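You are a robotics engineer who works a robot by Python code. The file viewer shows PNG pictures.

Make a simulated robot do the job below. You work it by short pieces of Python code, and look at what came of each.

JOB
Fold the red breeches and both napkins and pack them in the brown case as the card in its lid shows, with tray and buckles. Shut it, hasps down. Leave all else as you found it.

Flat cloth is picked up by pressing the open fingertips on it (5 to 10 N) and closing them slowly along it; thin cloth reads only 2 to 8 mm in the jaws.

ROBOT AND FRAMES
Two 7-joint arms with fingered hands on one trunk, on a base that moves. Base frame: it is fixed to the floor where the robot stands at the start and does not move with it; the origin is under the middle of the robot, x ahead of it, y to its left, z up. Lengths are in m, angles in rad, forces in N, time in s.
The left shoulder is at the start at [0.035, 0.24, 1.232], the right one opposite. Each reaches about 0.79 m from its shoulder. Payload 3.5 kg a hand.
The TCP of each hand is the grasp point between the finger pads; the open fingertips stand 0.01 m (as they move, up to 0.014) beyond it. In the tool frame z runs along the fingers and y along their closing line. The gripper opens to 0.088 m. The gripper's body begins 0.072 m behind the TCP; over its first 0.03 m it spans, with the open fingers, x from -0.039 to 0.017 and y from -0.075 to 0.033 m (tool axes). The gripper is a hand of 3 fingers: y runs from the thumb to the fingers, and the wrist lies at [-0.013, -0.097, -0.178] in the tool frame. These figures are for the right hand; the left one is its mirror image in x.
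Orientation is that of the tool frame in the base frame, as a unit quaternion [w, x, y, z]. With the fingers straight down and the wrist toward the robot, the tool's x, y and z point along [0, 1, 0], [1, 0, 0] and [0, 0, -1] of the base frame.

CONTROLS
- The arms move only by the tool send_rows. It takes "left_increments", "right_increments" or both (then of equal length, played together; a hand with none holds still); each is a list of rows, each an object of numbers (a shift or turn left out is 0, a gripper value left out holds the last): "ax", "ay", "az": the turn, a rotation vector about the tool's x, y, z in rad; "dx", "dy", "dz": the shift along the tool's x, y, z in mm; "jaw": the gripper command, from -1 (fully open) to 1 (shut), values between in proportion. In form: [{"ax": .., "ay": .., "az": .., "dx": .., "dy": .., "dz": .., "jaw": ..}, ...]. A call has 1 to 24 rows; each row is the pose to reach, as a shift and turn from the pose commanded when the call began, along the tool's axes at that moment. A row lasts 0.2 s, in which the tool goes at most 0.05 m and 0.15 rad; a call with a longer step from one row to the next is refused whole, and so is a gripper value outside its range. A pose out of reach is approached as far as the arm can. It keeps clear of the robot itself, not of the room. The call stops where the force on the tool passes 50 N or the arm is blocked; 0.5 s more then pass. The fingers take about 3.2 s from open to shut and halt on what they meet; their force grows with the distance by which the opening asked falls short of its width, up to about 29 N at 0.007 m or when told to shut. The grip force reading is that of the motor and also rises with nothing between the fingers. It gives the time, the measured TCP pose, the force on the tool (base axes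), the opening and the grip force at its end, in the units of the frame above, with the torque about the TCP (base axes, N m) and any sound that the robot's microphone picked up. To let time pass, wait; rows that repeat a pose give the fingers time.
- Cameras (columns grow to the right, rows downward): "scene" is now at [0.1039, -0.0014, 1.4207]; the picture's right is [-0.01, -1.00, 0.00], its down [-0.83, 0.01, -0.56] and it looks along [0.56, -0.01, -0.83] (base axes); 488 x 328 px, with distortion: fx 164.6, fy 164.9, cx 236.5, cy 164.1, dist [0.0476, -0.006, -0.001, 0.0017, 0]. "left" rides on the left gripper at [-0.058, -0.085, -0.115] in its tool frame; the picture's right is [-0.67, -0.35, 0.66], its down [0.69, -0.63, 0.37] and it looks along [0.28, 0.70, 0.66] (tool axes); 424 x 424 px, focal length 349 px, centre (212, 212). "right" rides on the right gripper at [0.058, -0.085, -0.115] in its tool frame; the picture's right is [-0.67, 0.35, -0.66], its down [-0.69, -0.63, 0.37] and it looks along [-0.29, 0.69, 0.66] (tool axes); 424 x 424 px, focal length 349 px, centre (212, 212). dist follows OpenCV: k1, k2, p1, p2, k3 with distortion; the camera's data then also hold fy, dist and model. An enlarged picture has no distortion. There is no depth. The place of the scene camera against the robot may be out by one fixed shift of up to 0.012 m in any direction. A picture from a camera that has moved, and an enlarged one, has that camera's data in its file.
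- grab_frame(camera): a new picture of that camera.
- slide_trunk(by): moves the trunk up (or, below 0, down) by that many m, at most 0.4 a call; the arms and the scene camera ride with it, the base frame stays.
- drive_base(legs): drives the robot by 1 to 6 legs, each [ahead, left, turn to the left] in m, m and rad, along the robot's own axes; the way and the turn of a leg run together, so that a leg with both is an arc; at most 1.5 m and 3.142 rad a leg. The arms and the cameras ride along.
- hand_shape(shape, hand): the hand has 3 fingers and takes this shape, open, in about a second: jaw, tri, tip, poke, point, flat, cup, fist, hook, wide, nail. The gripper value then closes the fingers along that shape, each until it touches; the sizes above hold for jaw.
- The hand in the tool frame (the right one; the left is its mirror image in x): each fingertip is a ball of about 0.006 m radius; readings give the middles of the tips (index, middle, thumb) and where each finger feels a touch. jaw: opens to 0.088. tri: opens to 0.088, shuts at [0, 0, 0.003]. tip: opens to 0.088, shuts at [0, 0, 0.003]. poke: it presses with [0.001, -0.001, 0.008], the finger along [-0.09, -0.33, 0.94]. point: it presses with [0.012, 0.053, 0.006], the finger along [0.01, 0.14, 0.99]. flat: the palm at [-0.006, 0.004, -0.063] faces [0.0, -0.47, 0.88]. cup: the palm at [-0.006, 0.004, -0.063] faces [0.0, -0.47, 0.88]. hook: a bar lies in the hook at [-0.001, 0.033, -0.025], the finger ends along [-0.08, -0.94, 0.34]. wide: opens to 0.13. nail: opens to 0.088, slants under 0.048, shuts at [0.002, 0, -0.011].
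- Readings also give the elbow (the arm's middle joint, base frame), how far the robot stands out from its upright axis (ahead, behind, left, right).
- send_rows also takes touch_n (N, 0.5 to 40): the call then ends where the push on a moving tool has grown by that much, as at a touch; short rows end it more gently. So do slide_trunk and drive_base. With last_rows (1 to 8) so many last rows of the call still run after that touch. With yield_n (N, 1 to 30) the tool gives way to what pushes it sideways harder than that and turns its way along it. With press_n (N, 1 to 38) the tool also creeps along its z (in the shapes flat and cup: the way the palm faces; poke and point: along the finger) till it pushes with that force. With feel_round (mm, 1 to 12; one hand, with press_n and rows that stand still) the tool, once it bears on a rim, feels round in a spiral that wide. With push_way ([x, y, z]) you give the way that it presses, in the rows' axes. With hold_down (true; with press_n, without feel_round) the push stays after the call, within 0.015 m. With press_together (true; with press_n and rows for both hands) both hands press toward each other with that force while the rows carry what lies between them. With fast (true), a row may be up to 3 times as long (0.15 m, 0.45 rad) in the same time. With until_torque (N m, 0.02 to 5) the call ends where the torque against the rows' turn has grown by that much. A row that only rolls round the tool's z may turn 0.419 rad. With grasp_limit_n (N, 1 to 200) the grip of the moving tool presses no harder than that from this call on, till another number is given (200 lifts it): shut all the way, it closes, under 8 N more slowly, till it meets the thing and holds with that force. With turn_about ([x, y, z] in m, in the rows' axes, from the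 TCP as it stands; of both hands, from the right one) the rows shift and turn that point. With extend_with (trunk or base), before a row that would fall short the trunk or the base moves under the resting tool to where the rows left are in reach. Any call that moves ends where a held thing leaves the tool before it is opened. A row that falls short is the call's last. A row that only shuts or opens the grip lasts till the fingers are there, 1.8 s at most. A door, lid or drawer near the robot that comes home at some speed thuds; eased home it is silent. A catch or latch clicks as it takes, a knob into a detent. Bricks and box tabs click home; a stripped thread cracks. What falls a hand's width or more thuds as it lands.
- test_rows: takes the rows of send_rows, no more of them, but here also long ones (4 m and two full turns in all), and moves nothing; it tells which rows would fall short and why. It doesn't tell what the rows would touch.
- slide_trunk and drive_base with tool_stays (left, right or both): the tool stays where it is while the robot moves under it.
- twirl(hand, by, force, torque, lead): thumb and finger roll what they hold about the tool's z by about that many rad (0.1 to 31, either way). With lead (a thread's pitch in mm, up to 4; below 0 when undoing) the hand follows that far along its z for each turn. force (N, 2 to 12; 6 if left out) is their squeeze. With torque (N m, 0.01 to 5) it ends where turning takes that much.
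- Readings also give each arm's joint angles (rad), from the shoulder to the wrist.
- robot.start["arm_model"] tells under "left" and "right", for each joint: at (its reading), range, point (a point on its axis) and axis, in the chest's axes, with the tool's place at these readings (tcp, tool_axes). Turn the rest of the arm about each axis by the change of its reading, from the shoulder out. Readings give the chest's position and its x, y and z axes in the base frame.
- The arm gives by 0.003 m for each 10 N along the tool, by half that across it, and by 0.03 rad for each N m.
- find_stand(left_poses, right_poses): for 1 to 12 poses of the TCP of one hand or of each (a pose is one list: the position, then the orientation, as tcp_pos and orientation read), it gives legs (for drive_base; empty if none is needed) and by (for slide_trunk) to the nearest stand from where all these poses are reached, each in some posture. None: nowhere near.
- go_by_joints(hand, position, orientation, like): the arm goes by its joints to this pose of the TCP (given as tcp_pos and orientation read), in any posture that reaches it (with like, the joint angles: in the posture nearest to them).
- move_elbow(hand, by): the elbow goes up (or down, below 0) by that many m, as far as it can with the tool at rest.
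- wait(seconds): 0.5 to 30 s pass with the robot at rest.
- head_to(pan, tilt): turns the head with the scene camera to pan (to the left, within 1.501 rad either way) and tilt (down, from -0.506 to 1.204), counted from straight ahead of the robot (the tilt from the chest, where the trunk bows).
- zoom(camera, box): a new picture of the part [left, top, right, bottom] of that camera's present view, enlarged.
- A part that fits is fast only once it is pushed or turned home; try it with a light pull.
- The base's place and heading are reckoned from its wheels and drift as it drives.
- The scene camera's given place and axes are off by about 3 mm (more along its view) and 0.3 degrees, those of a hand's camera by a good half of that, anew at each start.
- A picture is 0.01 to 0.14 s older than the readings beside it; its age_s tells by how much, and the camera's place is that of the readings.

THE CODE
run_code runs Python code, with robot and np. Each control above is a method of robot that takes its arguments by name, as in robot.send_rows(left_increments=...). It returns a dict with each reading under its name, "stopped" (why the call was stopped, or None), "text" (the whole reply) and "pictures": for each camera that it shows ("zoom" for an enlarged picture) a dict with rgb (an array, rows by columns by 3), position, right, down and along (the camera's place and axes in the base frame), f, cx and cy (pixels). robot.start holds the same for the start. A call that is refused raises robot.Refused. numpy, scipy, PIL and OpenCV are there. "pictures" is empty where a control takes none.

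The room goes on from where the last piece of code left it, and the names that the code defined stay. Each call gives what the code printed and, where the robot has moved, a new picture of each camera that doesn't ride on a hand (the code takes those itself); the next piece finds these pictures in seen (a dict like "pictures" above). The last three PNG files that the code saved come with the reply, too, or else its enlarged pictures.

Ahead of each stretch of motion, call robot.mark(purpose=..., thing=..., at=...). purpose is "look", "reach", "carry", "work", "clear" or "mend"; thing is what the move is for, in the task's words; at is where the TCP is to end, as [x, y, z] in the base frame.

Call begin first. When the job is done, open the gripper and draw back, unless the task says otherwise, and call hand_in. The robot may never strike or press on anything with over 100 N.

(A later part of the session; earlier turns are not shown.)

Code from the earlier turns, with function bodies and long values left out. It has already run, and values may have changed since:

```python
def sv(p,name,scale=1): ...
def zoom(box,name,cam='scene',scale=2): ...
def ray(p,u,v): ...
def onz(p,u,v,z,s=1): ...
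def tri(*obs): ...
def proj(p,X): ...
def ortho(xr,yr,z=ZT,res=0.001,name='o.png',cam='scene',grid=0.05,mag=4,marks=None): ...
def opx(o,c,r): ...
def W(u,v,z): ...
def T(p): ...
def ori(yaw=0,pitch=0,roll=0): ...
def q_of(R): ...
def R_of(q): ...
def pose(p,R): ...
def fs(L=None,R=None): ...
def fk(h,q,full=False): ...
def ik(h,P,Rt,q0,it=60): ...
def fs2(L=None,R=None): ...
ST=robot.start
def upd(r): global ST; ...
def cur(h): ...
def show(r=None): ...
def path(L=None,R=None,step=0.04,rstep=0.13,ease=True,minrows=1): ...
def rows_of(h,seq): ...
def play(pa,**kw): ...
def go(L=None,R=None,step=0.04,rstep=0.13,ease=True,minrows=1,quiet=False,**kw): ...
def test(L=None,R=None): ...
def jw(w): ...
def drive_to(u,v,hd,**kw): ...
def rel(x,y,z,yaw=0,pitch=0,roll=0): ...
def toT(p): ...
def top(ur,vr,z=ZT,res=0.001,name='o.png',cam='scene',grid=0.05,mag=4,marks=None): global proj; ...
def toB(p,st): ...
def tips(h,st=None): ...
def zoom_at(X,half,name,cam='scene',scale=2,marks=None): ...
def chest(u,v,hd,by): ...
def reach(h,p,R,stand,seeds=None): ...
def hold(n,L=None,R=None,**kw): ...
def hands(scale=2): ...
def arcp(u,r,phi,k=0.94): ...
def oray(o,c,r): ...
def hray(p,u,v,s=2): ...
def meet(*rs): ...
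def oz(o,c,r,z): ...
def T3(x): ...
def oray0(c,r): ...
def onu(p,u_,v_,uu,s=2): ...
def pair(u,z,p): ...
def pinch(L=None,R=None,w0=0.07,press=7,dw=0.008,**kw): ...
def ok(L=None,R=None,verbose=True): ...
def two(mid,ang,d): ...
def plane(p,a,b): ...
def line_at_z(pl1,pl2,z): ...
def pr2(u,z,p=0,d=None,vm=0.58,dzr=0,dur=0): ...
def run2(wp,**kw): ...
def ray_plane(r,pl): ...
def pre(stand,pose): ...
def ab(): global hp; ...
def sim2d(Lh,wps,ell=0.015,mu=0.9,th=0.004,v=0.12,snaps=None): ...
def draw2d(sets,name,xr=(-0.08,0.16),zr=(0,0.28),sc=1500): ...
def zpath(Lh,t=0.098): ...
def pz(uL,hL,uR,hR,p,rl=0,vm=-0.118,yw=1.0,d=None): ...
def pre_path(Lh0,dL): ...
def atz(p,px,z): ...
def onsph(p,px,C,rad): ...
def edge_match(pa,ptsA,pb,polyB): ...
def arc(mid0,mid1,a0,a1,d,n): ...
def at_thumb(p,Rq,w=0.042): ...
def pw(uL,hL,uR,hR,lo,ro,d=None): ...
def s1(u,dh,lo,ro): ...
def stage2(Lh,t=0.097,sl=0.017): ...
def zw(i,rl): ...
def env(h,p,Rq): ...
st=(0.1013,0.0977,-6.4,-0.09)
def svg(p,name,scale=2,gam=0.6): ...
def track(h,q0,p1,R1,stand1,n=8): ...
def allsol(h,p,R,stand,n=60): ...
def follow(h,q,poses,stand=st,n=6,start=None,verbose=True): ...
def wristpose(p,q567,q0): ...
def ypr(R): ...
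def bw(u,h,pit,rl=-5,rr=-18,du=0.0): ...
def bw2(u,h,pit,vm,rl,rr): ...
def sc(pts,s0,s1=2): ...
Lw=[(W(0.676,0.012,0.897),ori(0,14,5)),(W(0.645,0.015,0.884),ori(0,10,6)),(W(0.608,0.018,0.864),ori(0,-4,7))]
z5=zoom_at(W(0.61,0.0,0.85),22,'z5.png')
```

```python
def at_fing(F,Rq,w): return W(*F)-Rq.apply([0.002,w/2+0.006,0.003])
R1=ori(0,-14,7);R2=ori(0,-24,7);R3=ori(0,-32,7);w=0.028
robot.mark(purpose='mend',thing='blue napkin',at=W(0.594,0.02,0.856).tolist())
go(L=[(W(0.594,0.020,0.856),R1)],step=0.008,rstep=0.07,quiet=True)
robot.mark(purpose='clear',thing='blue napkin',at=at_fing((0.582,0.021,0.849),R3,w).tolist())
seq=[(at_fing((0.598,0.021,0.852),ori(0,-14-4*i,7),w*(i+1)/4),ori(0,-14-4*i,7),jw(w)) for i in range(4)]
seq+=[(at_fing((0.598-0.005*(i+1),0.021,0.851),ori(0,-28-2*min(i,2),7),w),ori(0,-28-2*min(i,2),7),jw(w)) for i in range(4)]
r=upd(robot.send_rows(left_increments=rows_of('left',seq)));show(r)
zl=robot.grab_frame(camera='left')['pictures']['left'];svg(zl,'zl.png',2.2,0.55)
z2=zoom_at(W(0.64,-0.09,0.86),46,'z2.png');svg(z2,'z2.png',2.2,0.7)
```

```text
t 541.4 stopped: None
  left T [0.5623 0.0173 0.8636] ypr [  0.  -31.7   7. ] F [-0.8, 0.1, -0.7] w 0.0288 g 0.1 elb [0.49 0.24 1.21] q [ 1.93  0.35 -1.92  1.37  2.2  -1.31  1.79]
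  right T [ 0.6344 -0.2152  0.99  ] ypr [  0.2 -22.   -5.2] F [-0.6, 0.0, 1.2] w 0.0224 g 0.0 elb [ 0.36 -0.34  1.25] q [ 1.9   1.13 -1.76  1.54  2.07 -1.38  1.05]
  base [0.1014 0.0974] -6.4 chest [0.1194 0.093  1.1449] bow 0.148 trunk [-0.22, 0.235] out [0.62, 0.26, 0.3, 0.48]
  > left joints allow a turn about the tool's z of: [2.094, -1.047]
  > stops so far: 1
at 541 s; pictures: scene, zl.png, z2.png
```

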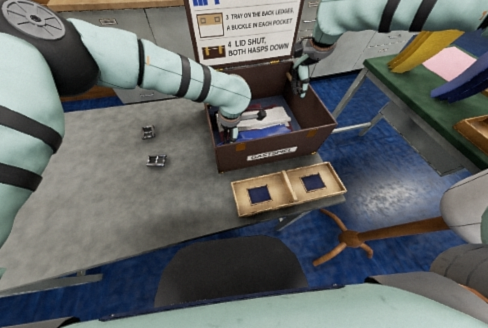

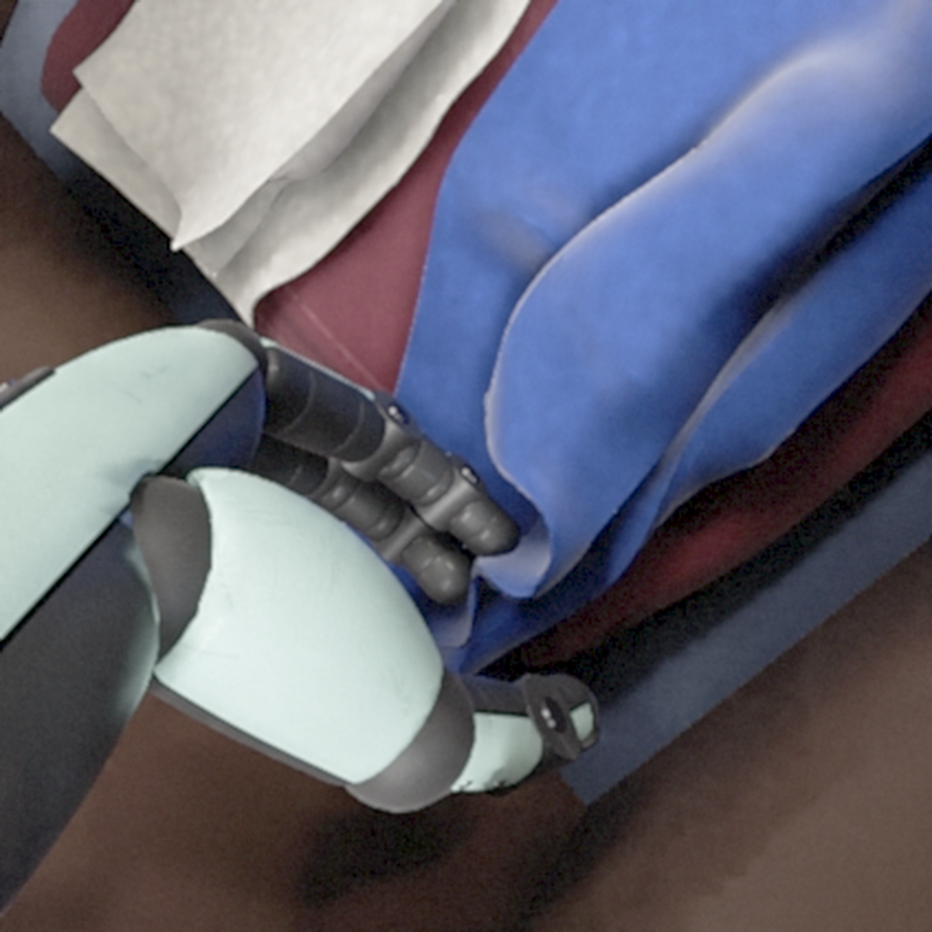

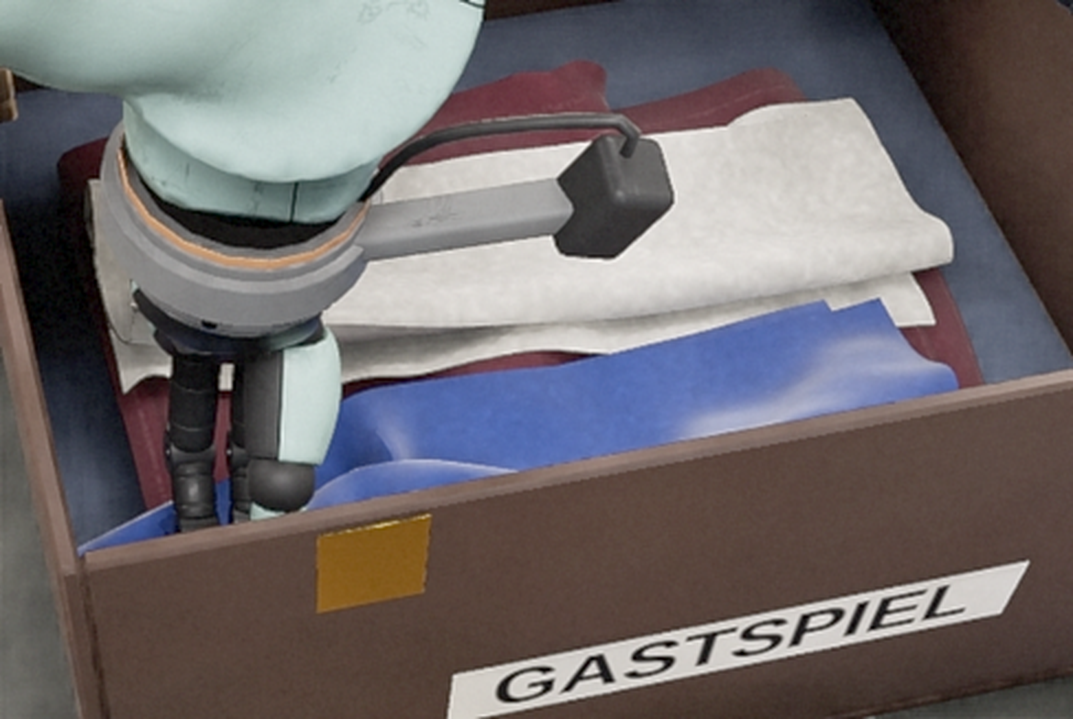

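```python
Lw=[(W(0.572,0.016,0.90),ori(0,-32,7)),(W(0.625,0.0,0.99),ori(0,-28,0))]
robot.mark(purpose='clear',thing='blue napkin',at=Lw[-1][0].tolist())
go(L=Lw,step=0.025)
tl=top((0.5,0.75),(-0.2,0.1),z=0.83,name='tl.png',res=0.0003,cam='left',mag=3,grid=0.02)
zl=robot.zoom(camera='left',box=[204,150,424,370])['pictures']['zoom'];svg(zl,'zl.png',2.2,0.5)
z2=zoom_at(W(0.64,-0.09,0.86),46,'z2.png');svg(z2,'z2.png',2.2,0.7)
```

```text
t 543.4 stopped: None
  left T [ 6.259e-01 -5.000e-04  9.894e-01] ypr [  0.3 -28.3  -0. ] F [-1.2, -0.1, -1.1] w 0.0288 g 0.0 elb [0.48 0.26 1.26] q [ 2.07  0.44 -1.79  1.2   2.38 -1.46  1.62]
  right T [ 0.6344 -0.2152  0.9899] ypr [  0.2 -22.   -5.4] F [-1.5, -0.3, 0.5] w 0.0224 g 0.2 elb [ 0.36 -0.34  1.25] q [ 1.91  1.13 -1.76  1.54  2.08 -1.38  1.05]
  base [0.1014 0.0973] -6.4 chest [0.1203 0.093  1.1427] bow 0.15 trunk [-0.22, 0.235] out [0.62, 0.26, 0.3, 0.48]
  > left joints allow a turn about the tool's z of: [1.745, -0.698]
  > stops so far: 1
at 543 s; pictures: scene, tl.png, zl.png, z2.png
```

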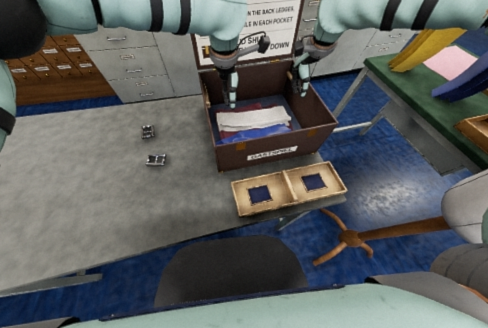

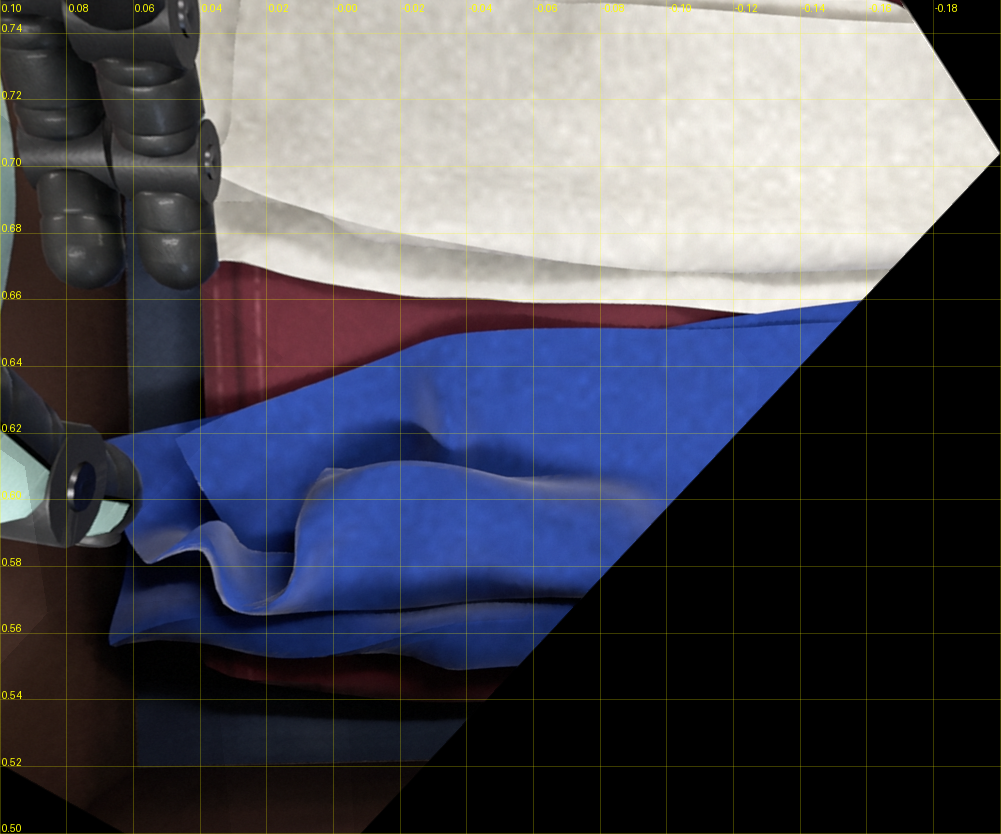

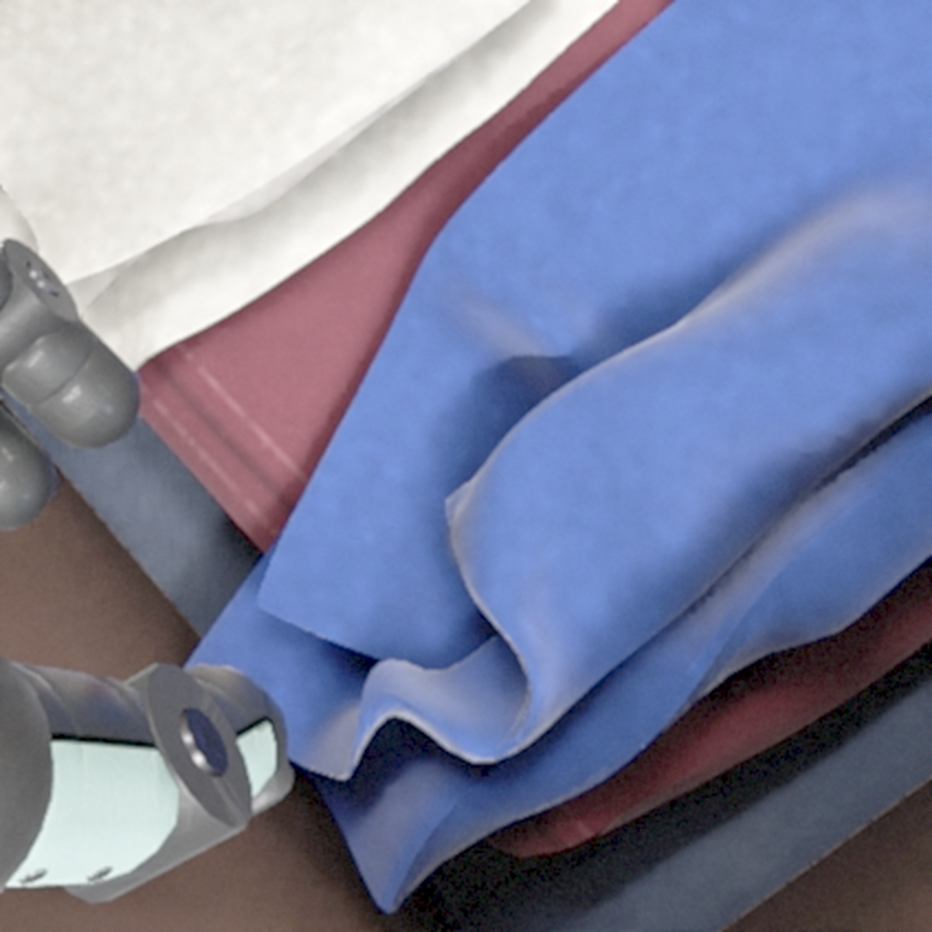

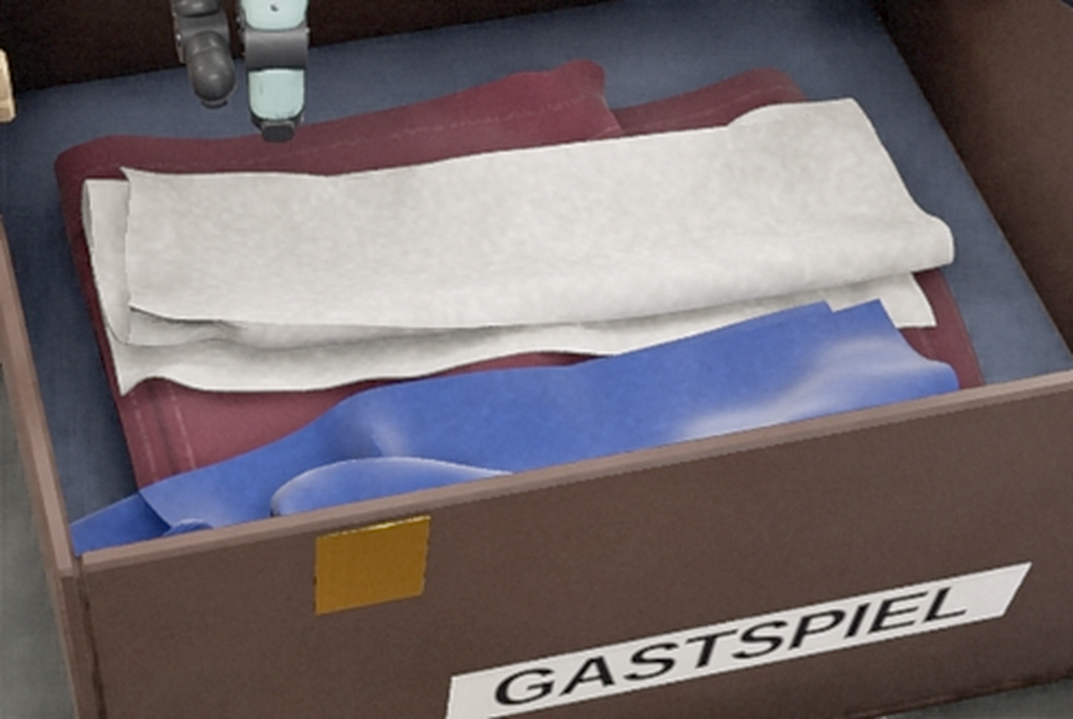

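```python
zr=robot.zoom(camera='right',box=[20,170,190,340])['pictures']['zoom'];svg(zr,'zr.png',2,0.6)
z6=zoom_at(W(0.645,-0.215,0.83),14,'z6.png');svg(z6,'z6.png',2,0.6)
z5=zoom_at(W(0.63,0.02,0.83),16,'z5.png');svg(z5,'z5.png',2,0.55)
```

```text
at 543 s; pictures: zr.png, z6.png, z5.png
```

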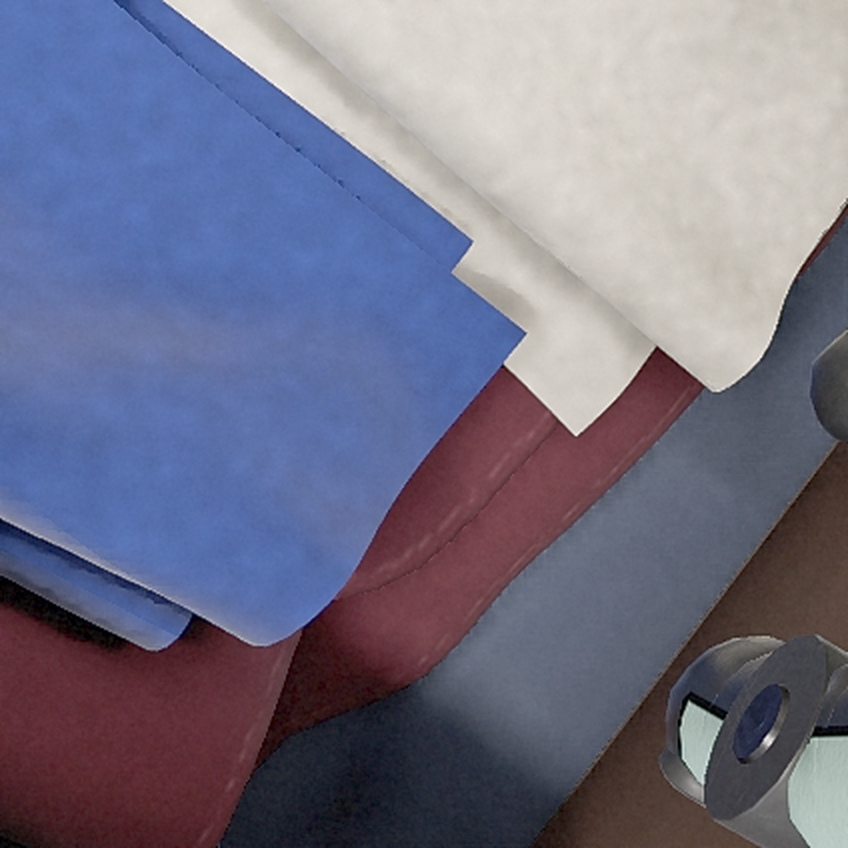

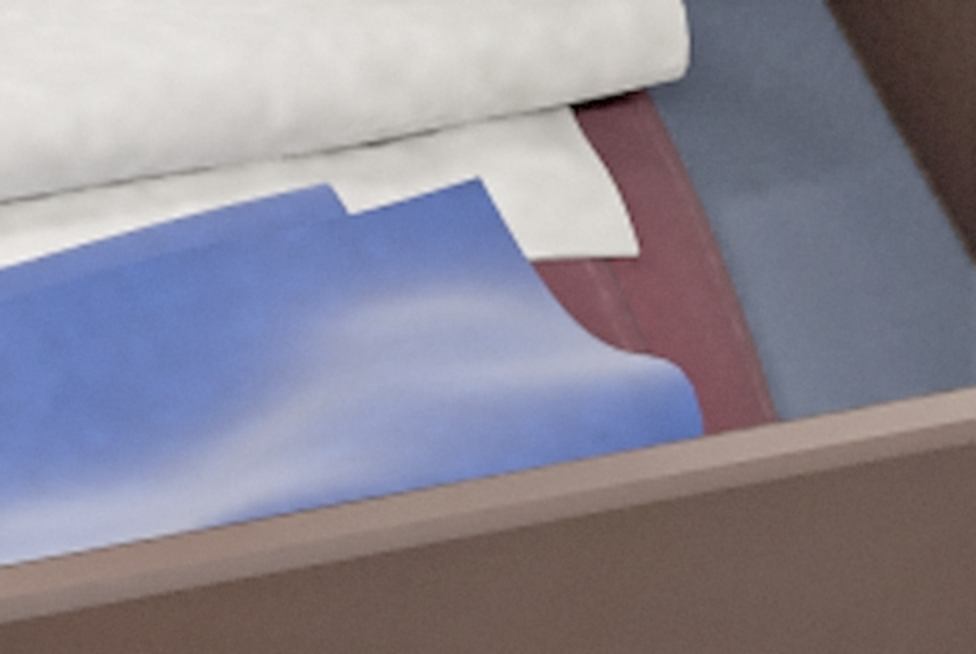

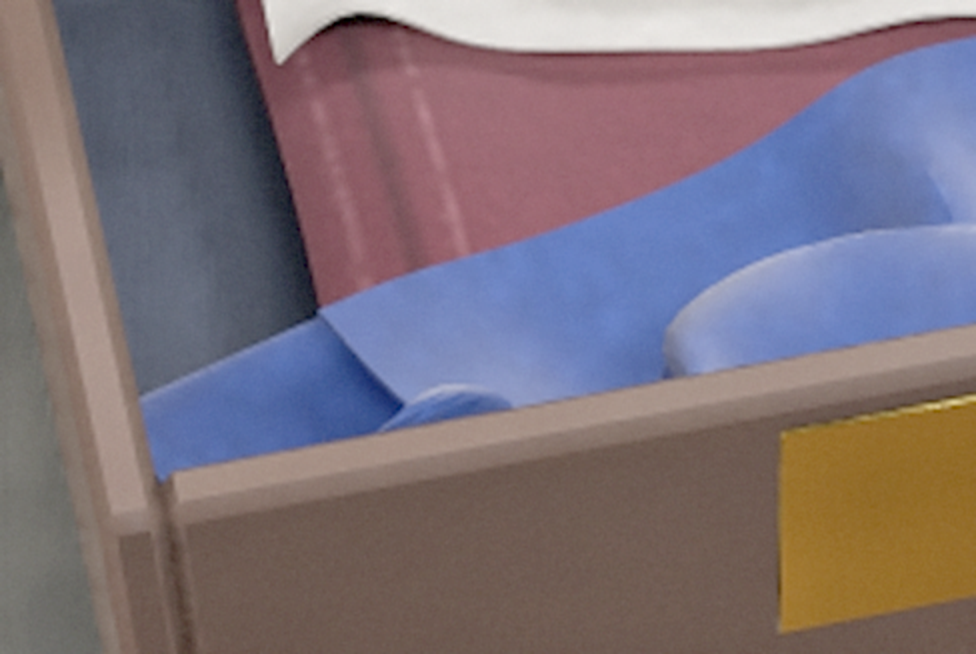

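```python
def tri(a,b):
    x,e_=meet(a,b);o_,d_=a;x=x+d_*0.0075/abs(d_[2]);return x.round(4),e_
print('R corner',tri(hray(zr,526,333),hray(z6,480,177)))
print('R first fold end',tri(hray(zr,473,240),hray(z6,328,184)))
print('white FR',tri(hray(zr,577,436),hray(z6,639,256)))
print('white loop',tri(hray(zr,715,392),hray(z6,686,76)))
print('R side edge');edge_match(zr,[(500,370),(450,432),(400,495),(365,555)],z6,[(480,177),(530,260),(560,310),(600,342),(650,353),(685,372),(702,420)])
print('breeches seam');edge_match(zr,[(540,440),(500,485)],z6,[(603,260),(625,305),(645,350)])
print('L corner',tri(hray(zl,258,608,2.2),hray(z5,319,310)))
print('L top edge');edge_match(zl,sc([(272,555),(310,475),(360,375),(410,280),(450,218),(530,135)],2.2),z5,[(319,310),(380,282),(470,256),(600,212),(700,175),(780,128),(860,72),(920,45),(976,38)])
print('L first fold');edge_match(zl,sc([(200,648),(230,605),(255,568)],2.2),z5,[(140,400),(230,357),(315,318),(380,290)])
print('breeches seam L');edge_match(zl,sc([(210,375),(290,462)],2.2),z5,[(405,40),(430,140),(465,255),(480,310)])
```

```text
R corner (array([ 0.6613, -0.22  ,  0.832 ]), [0.0014, 0.0014])
R first fold end (array([ 0.6676, -0.2035,  0.8276]), [0.0014, 0.0014])
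white FR (array([ 0.6569, -0.2434,  0.8182]), [0.0014, 0.0014])
white loop (array([ 0.6787, -0.256 ,  0.825 ]), [0.0015, 0.0015])
R side edge
(500, 370) (array([ 0.6531, -0.2222,  0.832 ]), [0.0, 0.0])
(450, 432) (array([ 0.6396, -0.2219,  0.8355]), [0.0, 0.0])
(400, 495) (array([ 0.6259, -0.2197,  0.8463]), [0.0, 0.0])
(365, 555) (array([ 0.6155, -0.2196,  0.8545]), [0.0, 0.0])
breeches seam
(540, 440) (array([ 0.6518, -0.2406,  0.8162]), [0.0, 0.0])
(500, 485) (array([ 0.6404, -0.2357,  0.8265]), [0.0015, 0.0015])
L corner (array([0.6176, 0.0428, 0.8458]), [0.0013, 0.0013])
L top edge
(247.22727272727272, 504.49999999999994) (array([0.6225, 0.0305, 0.8519]), [0.0, 0.0])
(281.77272727272725, 431.77272727272725) (array([0.6296, 0.016 , 0.8459]), [0.0001, 0.0001])
(327.2272727272727, 340.8636363636363) (array([ 0.638 , -0.0035,  0.8409]), [0.0001, 0.0001])
(372.68181818181813, 254.49999999999997) (array([ 0.6446, -0.0237,  0.8442]), [0.0, 0.0])
(409.0454545454545, 198.13636363636363) (array([ 0.6474, -0.0376,  0.8489]), [0.0, 0.0])
(481.77272727272725, 122.68181818181817) (array([ 0.6521, -0.0523,  0.8403]), [0.0061, 0.0061])
L first fold
(181.77272727272725, 589.0454545454545) (array([0.6185, 0.057 , 0.8447]), [0.0, 0.0])
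(209.04545454545453, 549.9545454545454) (array([0.6209, 0.0456, 0.8467]), [0.0001, 0.0001])
(231.77272727272725, 516.3181818181818) (array([0.623 , 0.036 , 0.8482]), [0.0, 0.0])
breeches seam L
(190.86363636363635, 340.8636363636363) (array([0.6599, 0.022 , 0.8312]), [0.0, 0.0])
(263.59090909090907, 419.95454545454544) (array([0.6352, 0.0209, 0.8325]), [0.0, 0.0])
at 543 s; pictures: none, as the robot has not moved
```

```python
def at_fR(F,Rq,w): return W(*F)-Rq.apply([-0.002,w/2+0.006,0.003])
w=0.020
for yw,pt in[(-30,-42),(-30,-38),(-40,-42),(-20,-40)]:
    Rq=ori(yw,pt,0);P0=at_fR((0.669,-0.223,0.8265),Rq,w)
    print(yw,pt,ok(R=[(P0+[0,0,0.03],Rq),(P0,Rq)]),reach('right',P0,Rq,st,[np.array(ST['right_joint angles'])]))
    print('   ',[T(P0+Rq.apply(x)).round(3).tolist() for x in([-0.024,0.033,-0.09],[-0.039,0.033,-0.102],[-0.039,-0.075,-0.072])],env('right',P0,Rq)['flange'])
print(chest(st[0],st[1],st[2],-0.09)[0],chest(st[0],st[1],st[2],-0.14)[0])
```

```text
-30 -42 True (np.float64(0.68), np.float64(0.58), 0.38, 0.163, array([ 0.42, -0.27,  1.13]), array([ 1.57,  0.71, -1.8 ,  0.74,  2.48, -1.5 ,  1.1 ]))
    [[0.723, -0.28, 0.884], [0.722, -0.296, 0.893], [0.635, -0.246, 0.943]] ([0.683, -0.244, 0.978], 0.042)
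-30 -38 True (0.7, np.float64(0.566), 0.49, 0.169, array([ 0.42, -0.28,  1.14]), array([ 1.59,  0.78, -1.8 ,  0.89,  2.37, -1.39,  1.16]))
    [[0.719, -0.277, 0.889], [0.718, -0.294, 0.899], [0.628, -0.242, 0.942]] ([0.674, -0.238, 0.98], 0.042)
-40 -42 True (np.float64(0.67), np.float64(0.575), 0.37, 0.166, array([ 0.42, -0.27,  1.14]), array([ 1.58,  0.74, -1.82,  0.79,  2.49, -1.46,  1.26]))
    [[0.712, -0.288, 0.884], [0.709, -0.305, 0.893], [0.632, -0.24, 0.943]] ([0.679, -0.246, 0.978], 0.042)
-20 -40 True (0.7, np.float64(0.576), 0.45, 0.164, array([ 0.42, -0.27,  1.13]), array([ 1.58,  0.73, -1.78,  0.79,  2.42, -1.47,  0.96]))
    [[0.73, -0.269, 0.887], [0.732, -0.285, 0.896], [0.636, -0.25, 0.942]] ([0.681, -0.239, 0.979], 0.042)
[0.13003395 0.07617532 1.1397    ] [0.14472905 0.07206557 1.0882    ]
at 543 s; pictures: scene
```

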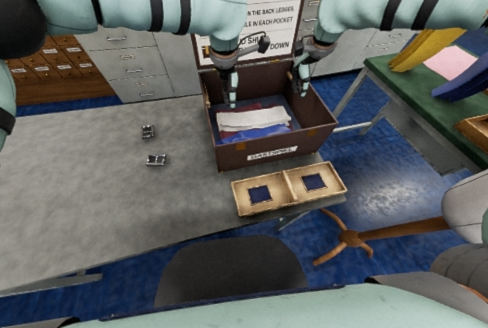

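```python
RqR=ori(-15,-43,-5);w=0.020
P0=at_fR((0.6695,-0.2205,0.8262),RqR,w)
print([T(P0+RqR.apply(x)).round(3).tolist() for x in([-0.024,0.033,-0.09],[-0.039,0.033,-0.102],[0.005,0.016,0.003],[-0.009,0.016,0.003],[0,-0.016,0.002])])
Rw=[(P0+[0,0,0.05],RqR,jw(w)),(P0+[0,0,0.012],RqR,jw(w))]
if ok(R=Rw+[(P0,RqR)]):
    robot.mark(purpose='mend',thing='blue napkin',at=P0.tolist())
    go(R=Rw,step=0.025)
    print([T(x).round(4) for x in tips('right')])
    zr2=robot.zoom(camera='right',box=[90,170,290,370])['pictures']['zoom'];svg(zr2,'zr2.png',2,0.6)
    z7=zoom_at(W(0.655,-0.215,0.84),14,'z7.png');svg(z7,'z7.png',2,0.6)
```

```text
[[0.738, -0.257, 0.884], [0.743, -0.272, 0.894], [0.671, -0.214, 0.826], [0.668, -0.227, 0.827], [0.649, -0.211, 0.848]]
t 545.7 stopped: None
  left T [ 6.259e-01 -3.000e-04  9.890e-01] ypr [  0.3 -28.3  -0. ] F [-1.5, -0.7, -0.8] w 0.0288 g 0.0 elb [0.48 0.26 1.26] q [ 2.07  0.44 -1.79  1.2   2.38 -1.46  1.62]
  right T [ 0.6618 -0.2144  0.851 ] ypr [-14.9 -42.8  -4.5] F [0.5, -0.5, 2.0] w 0.0221 g 0.0 elb [ 0.43 -0.25  1.14] q [ 1.6   0.66 -1.76  0.72  2.42 -1.62  0.96]
  base [0.1014 0.0974] -6.4 chest [0.1208 0.0933 1.1427] bow 0.151 trunk [-0.22, 0.235] out [0.7, 0.26, 0.3, 0.38]
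  > right joints allow a turn about the tool's z of: [0.524, -0.524]
  > stops so far: 1
[array([ 0.6713, -0.2137,  0.839 ]), array([ 0.6687, -0.2269,  0.8391]), array([ 0.6487, -0.2096,  0.8615])]
at 546 s; pictures: scene, zr2.png, z7.png
```

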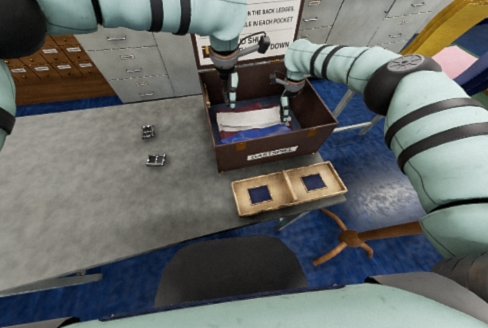

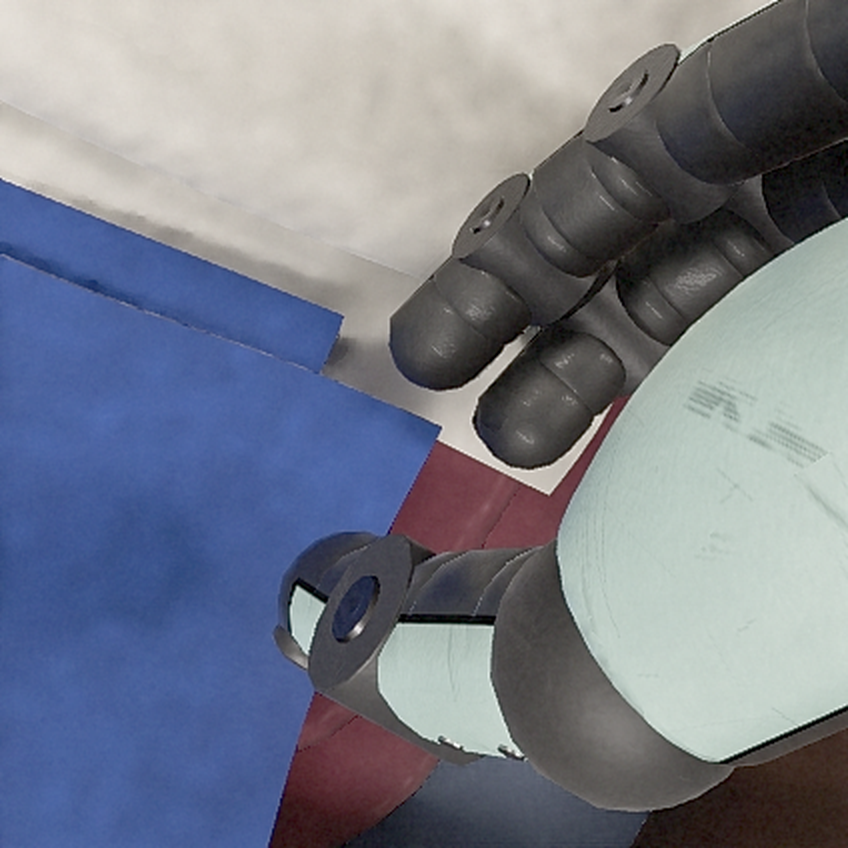

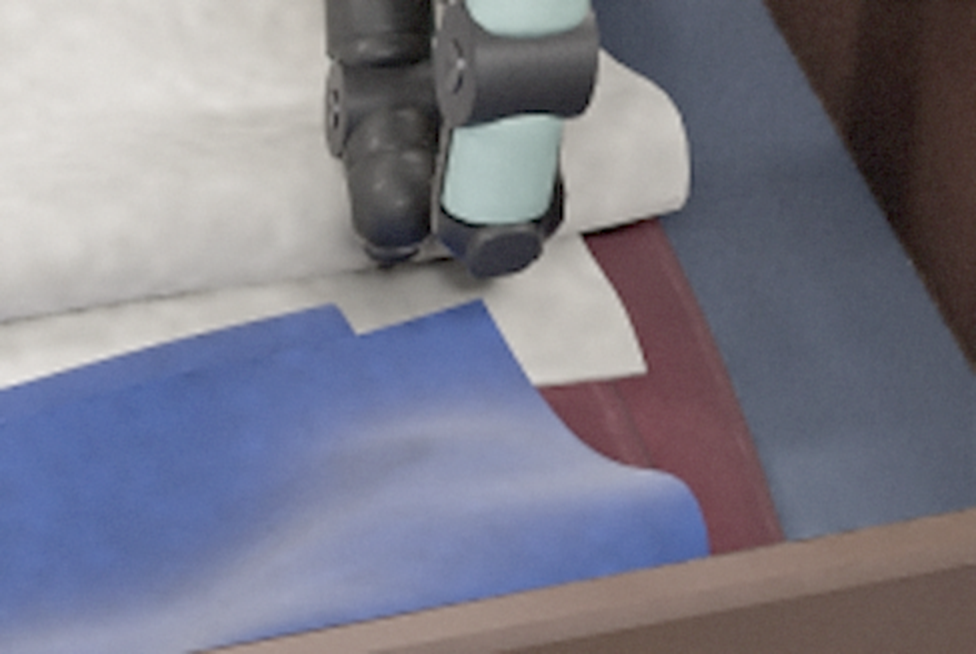

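```python
print('corner',meet(hray(zr2,441,427),hray(zr,526,333)),tri(hray(zr2,441,427),hray(z7,483,299)))
print('fold end',meet(hray(zr2,343,316),hray(zr,473,240)),tri(hray(zr2,343,316),hray(z7,335,303)))
print('white FR',meet(hray(zr2,551,494),hray(zr,577,436)),tri(hray(zr2,551,494),hray(z7,647,373)))
print('index',meet(hray(zr2,437,342),hray(z7,390,222)),T(tips('right')[0]))
```

```text
corner (array([ 0.6605, -0.2209,  0.8315]), [0.0006, 0.0006]) (array([ 0.66  , -0.2208,  0.8298]), [0.0001, 0.0001])
fold end (array([ 0.6665, -0.204 ,  0.8294]), [0.0003, 0.0003]) (array([ 0.6659, -0.2043,  0.8266]), [0.0004, 0.0004])
white FR (array([ 0.6561, -0.2443,  0.8189]), [0.0002, 0.0002]) (array([ 0.6556, -0.245 ,  0.8168]), [0.0002, 0.0002])
index (array([ 0.6712, -0.2087,  0.8428]), [0.0011, 0.0011]) [ 0.6713 -0.2137  0.839 ]
at 546 s; pictures: none, as the robot has not moved
```

```python
Fs=[(0.669,-0.2205,0.831),(0.668,-0.2205,0.8250),(0.667,-0.2205,0.8245),(0.662,-0.220,0.8245),(0.656,-0.219,0.8250),(0.650,-0.217,0.827),(0.646,-0.215,0.831),(0.646,-0.215,0.831)]
seq=[(at_fR(F,RqR,0.022),RqR,None) for F in Fs]
robot.mark(purpose='mend',thing='blue napkin',at=seq[-1][0].tolist())
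r=upd(robot.send_rows(right_increments=rows_of('right',seq)));print(r['stopped'],r['right_force'])
print([T(x).round(4) for x in tips('right')])
zr2=robot.zoom(camera='right',box=[90,170,290,370])['pictures']['zoom'];svg(zr2,'zr2.png',2,0.6)
z7=zoom_at(W(0.655,-0.215,0.84),14,'z7.png');svg(z7,'z7.png',2,0.6)
```

```text
None [1.1, -2.6, 2.1]
[array([ 0.6418, -0.2061,  0.8366]), array([ 0.6414, -0.2199,  0.8347]), array([ 0.6318, -0.2058,  0.8503])]
at 548 s; pictures: scene, zr2.png, z7.png
```

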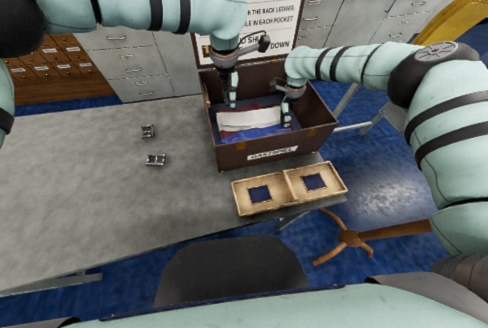

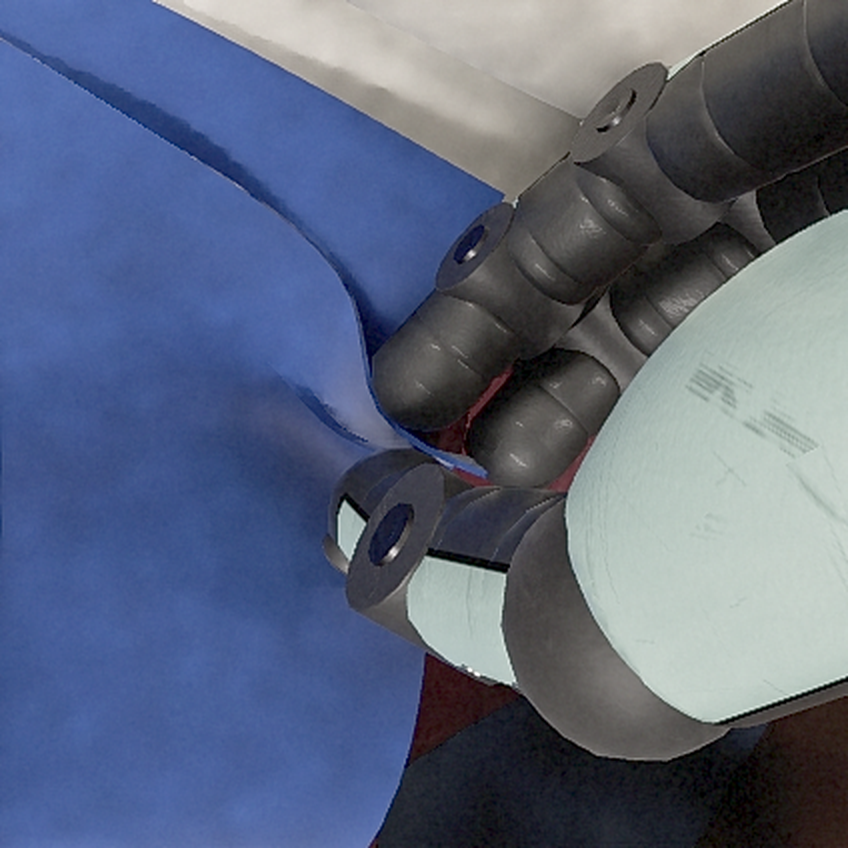

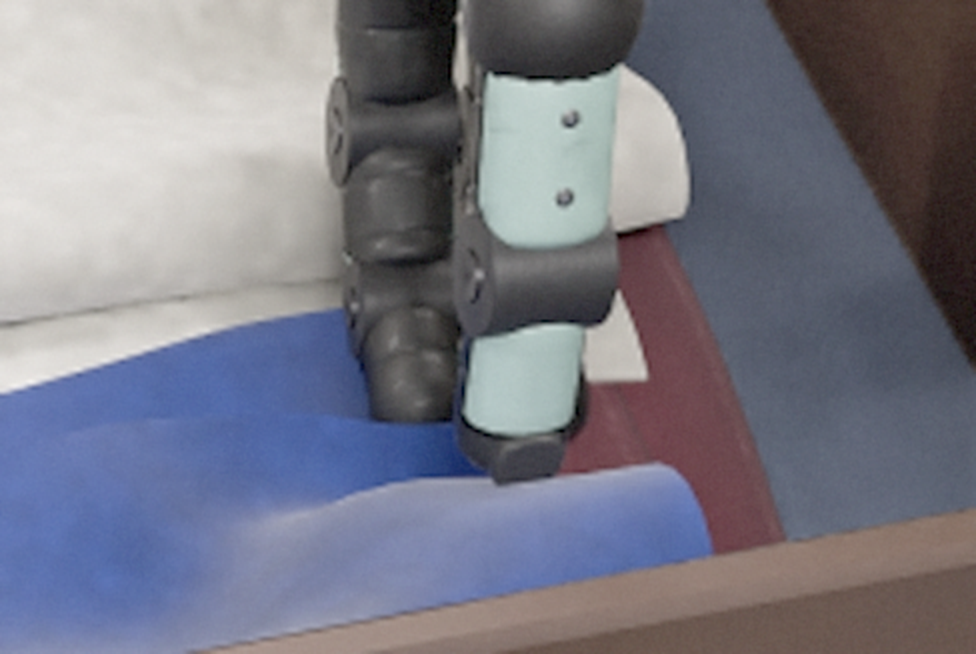

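```python
show();print(ST['right_fingertips'])
pr,Rr=cur('right')
for a,b in[((372,385),(380,419)),((395,425),(430,423))]:
    x,e_=tri(hray(zr2,*a),hray(z7,*b));print(x,e_,Rr.inv().apply(W(*x)-pr).round(4))
o=edge_match(zr2,[(352,300),(372,385),(395,425)],z7,[(100,432),(200,418),(300,416),(380,420),(455,424),(520,428)])
for px in[(487,472),(395,425),(372,385)]:
    o_,d_=hray(zr2,*px);print(px,[Rr.inv().apply(W(*(o_+d_*t))-pr).round(4).tolist() for t in(0.145,0.15,0.155,0.16)])
```

```text
t 547.9 stopped: None
  left T [ 6.261e-01 -2.000e-04  9.889e-01] ypr [  0.3 -28.3  -0. ] F [-1.5, -0.8, -0.3] w 0.0288 g 0.1 elb [0.48 0.26 1.26] q [ 2.07  0.44 -1.79  1.2   2.38 -1.46  1.62]
  right T [ 0.6364 -0.2085  0.8447] ypr [-14.8 -43.3  -5. ] F [1.1, -2.6, 2.1] w 0.0179 g 0.1 elb [ 0.42 -0.28  1.15] q [ 1.63  0.76 -1.83  0.96  2.39 -1.52  1.05]
  base [0.1014 0.0974] -6.4 chest [0.1213 0.0932 1.1417] bow 0.152 trunk [-0.22, 0.235] out [0.68, 0.26, 0.3, 0.41]
  > right joints allow a turn about the tool's z of: [0.873, -0.873]
  > stops so far: 1
[[0.0044, 0.0087, 0.0024], [-0.0088, 0.0131, 0.0025], [0.0009, -0.0076, -0.0007]]
[ 0.6383 -0.1988  0.8374] [0.0014, 0.0014] [0.0105 0.004  0.0051]
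[ 0.6356 -0.2035  0.8383] [0.0009, 0.0009] [0.0052 0.0026 0.0057]
(352, 300) (array([ 0.6453, -0.1929,  0.8393]), [0.0, 0.0])
(372, 385) (array([ 0.6395, -0.1976,  0.8441]), [0.0, 0.0])
(395, 425) (array([ 0.6372, -0.2015,  0.8454]), [0.0, 0.0])
(487, 472) [[0.0001, -0.005, -0.0094], [-0.0019, -0.0022, -0.0057], [-0.0039, 0.0005, -0.0021], [-0.0059, 0.0033, 0.0016]]
(395, 425) [[0.009, -0.005, -0.005], [0.0073, -0.0023, -0.0012], [0.0056, 0.0005, 0.0026], [0.0039, 0.0033, 0.0065]]
(372, 385) [[0.013, -0.0032, -0.0046], [0.0114, -0.0003, -0.0008], [0.0099, 0.0025, 0.003], [0.0083, 0.0053, 0.0068]]
at 548 s; pictures: none, as the robot has not moved
```

```python
w=0.026
Fs=[(0.644,-0.215,0.834),(0.644,-0.216,0.830),(0.643,-0.2165,0.826),(0.641,-0.2165,0.8245),(0.638,-0.216,0.8245),(0.638,-0.216,0.8245)]
ws=[0.014,0.02,w,w,w,w]
seq=[(at_fR(F,RqR,w_),RqR,jw(w)) for F,w_ in zip(Fs,ws)]
robot.mark(purpose='mend',thing='blue napkin',at=seq[-1][0].tolist())
r=upd(robot.send_rows(right_increments=rows_of('right',seq)));print(r['stopped'],r['right_force'],r['right_width'],r['right_fingertips'])
print([T(x).round(4) for x in tips('right')])
zr2=robot.zoom(camera='right',box=[90,170,290,370])['pictures']['zoom'];svg(zr2,'zr2.png',2,0.6)
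z7=zoom_at(W(0.645,-0.215,0.84),14,'z7.png');svg(z7,'z7.png',2,0.6)
```

```text
None [1.1, -1.6, 1.2] 0.0256 [[0.0054, 0.0191, 0.0028], [-0.0093, 0.019, 0.0027], [-0.0003, -0.0186, 0.0017]]
[array([ 0.6397, -0.2091,  0.8243]), array([ 0.6358, -0.2232,  0.8257]), array([ 0.6129, -0.2052,  0.8512])]
at 550 s; pictures: scene, zr2.png, z7.png
```

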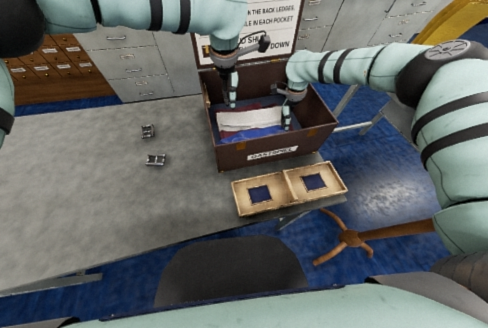

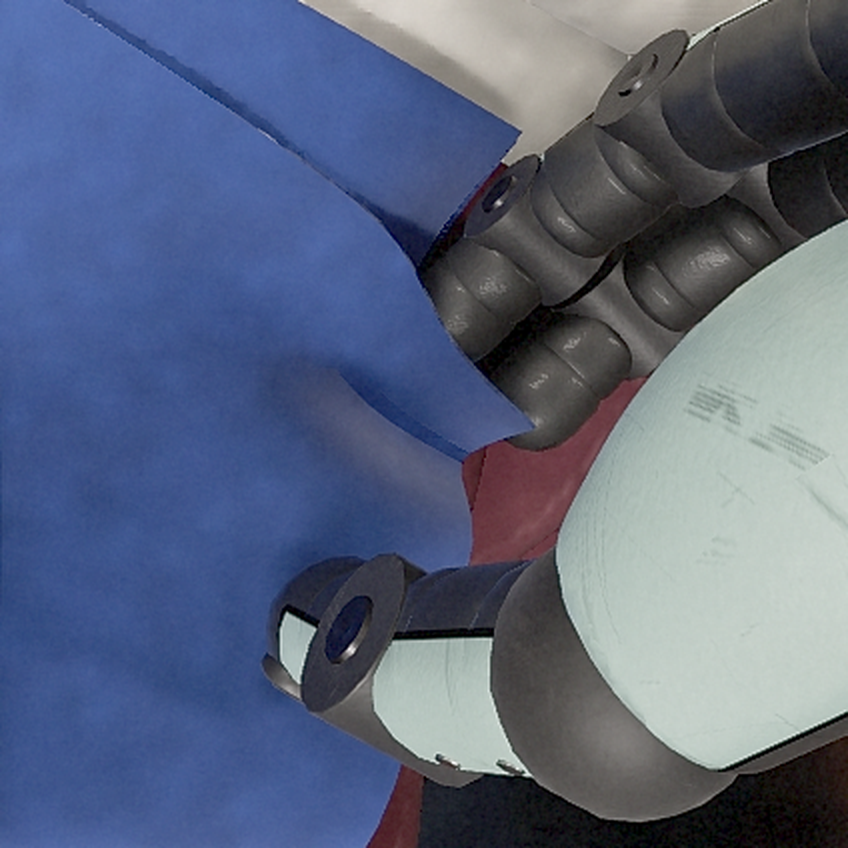

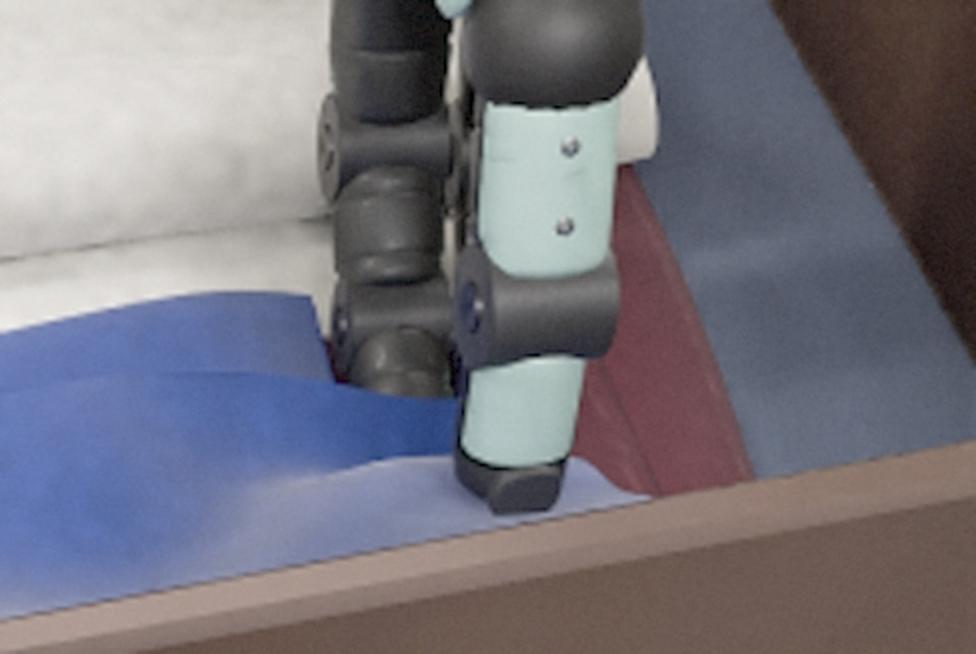

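```python
Fs=[(0.635,-0.2155,0.826),(0.634,-0.215,0.829),(0.634,-0.214,0.832),(0.634,-0.2135,0.834)]+[(0.634,-0.2135,0.835)]*4
ws=[0.026,0.0205,0.015,0.0095,0.004,0,0,0]
ps=[-45,-47,-48,-48,-48,-48,-48,-48]
seq=[(at_fR(F,ori(-15,p_,-5),w_),ori(-15,p_,-5),(jw(0.026) if i==0 else 1.0)) for i,(F,w_,p_) in enumerate(zip(Fs,ws,ps))]
robot.mark(purpose='mend',thing='blue napkin',at=seq[-1][0].tolist())
r=upd(robot.send_rows(right_increments=rows_of('right',seq)));show(r);print(r['right_fingertips'])
zr2=robot.zoom(camera='right',box=[90,170,290,370])['pictures']['zoom'];svg(zr2,'zr2.png',2,0.6)
z7=zoom_at(W(0.645,-0.215,0.84),14,'z7.png');svg(z7,'z7.png',2,0.6)
```

```text
t 552.8 stopped: None
  left T [ 6.258e-01 -3.000e-04  9.891e-01] ypr [  0.3 -28.3  -0. ] F [-1.2, -0.6, -0.4] w 0.0288 g 0.0 elb [0.48 0.26 1.26] q [ 2.07  0.44 -1.79  1.2   2.38 -1.46  1.62]
  right T [ 0.6338 -0.211   0.8413] ypr [-14.7 -47.6  -4.9] F [-0.5, -0.9, 1.5] w 0.0 g 29.2 elb [ 0.43 -0.26  1.14] q [ 1.6   0.7  -1.81  0.83  2.48 -1.64  1.01]
  base [0.1014 0.0973] -6.4 chest [0.121  0.0932 1.1417] bow 0.152 trunk [-0.22, 0.235] out [0.69, 0.26, 0.3, 0.4]
  > left_mean force: [-1.43, -0.74, -0.32]
  > right_mean force: [-0.3, -1.82, 2.12]
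  > right joints allow a turn about the tool's z of: [0.698, -0.698]
  > stops so far: 1
[[0.0054, 0.0013, 0.0029], [-0.0085, -0.0053, 0.001], [-0.0006, 0.0002, 0.0021]]
at 554 s; pictures: scene, zr2.png, z7.png
```

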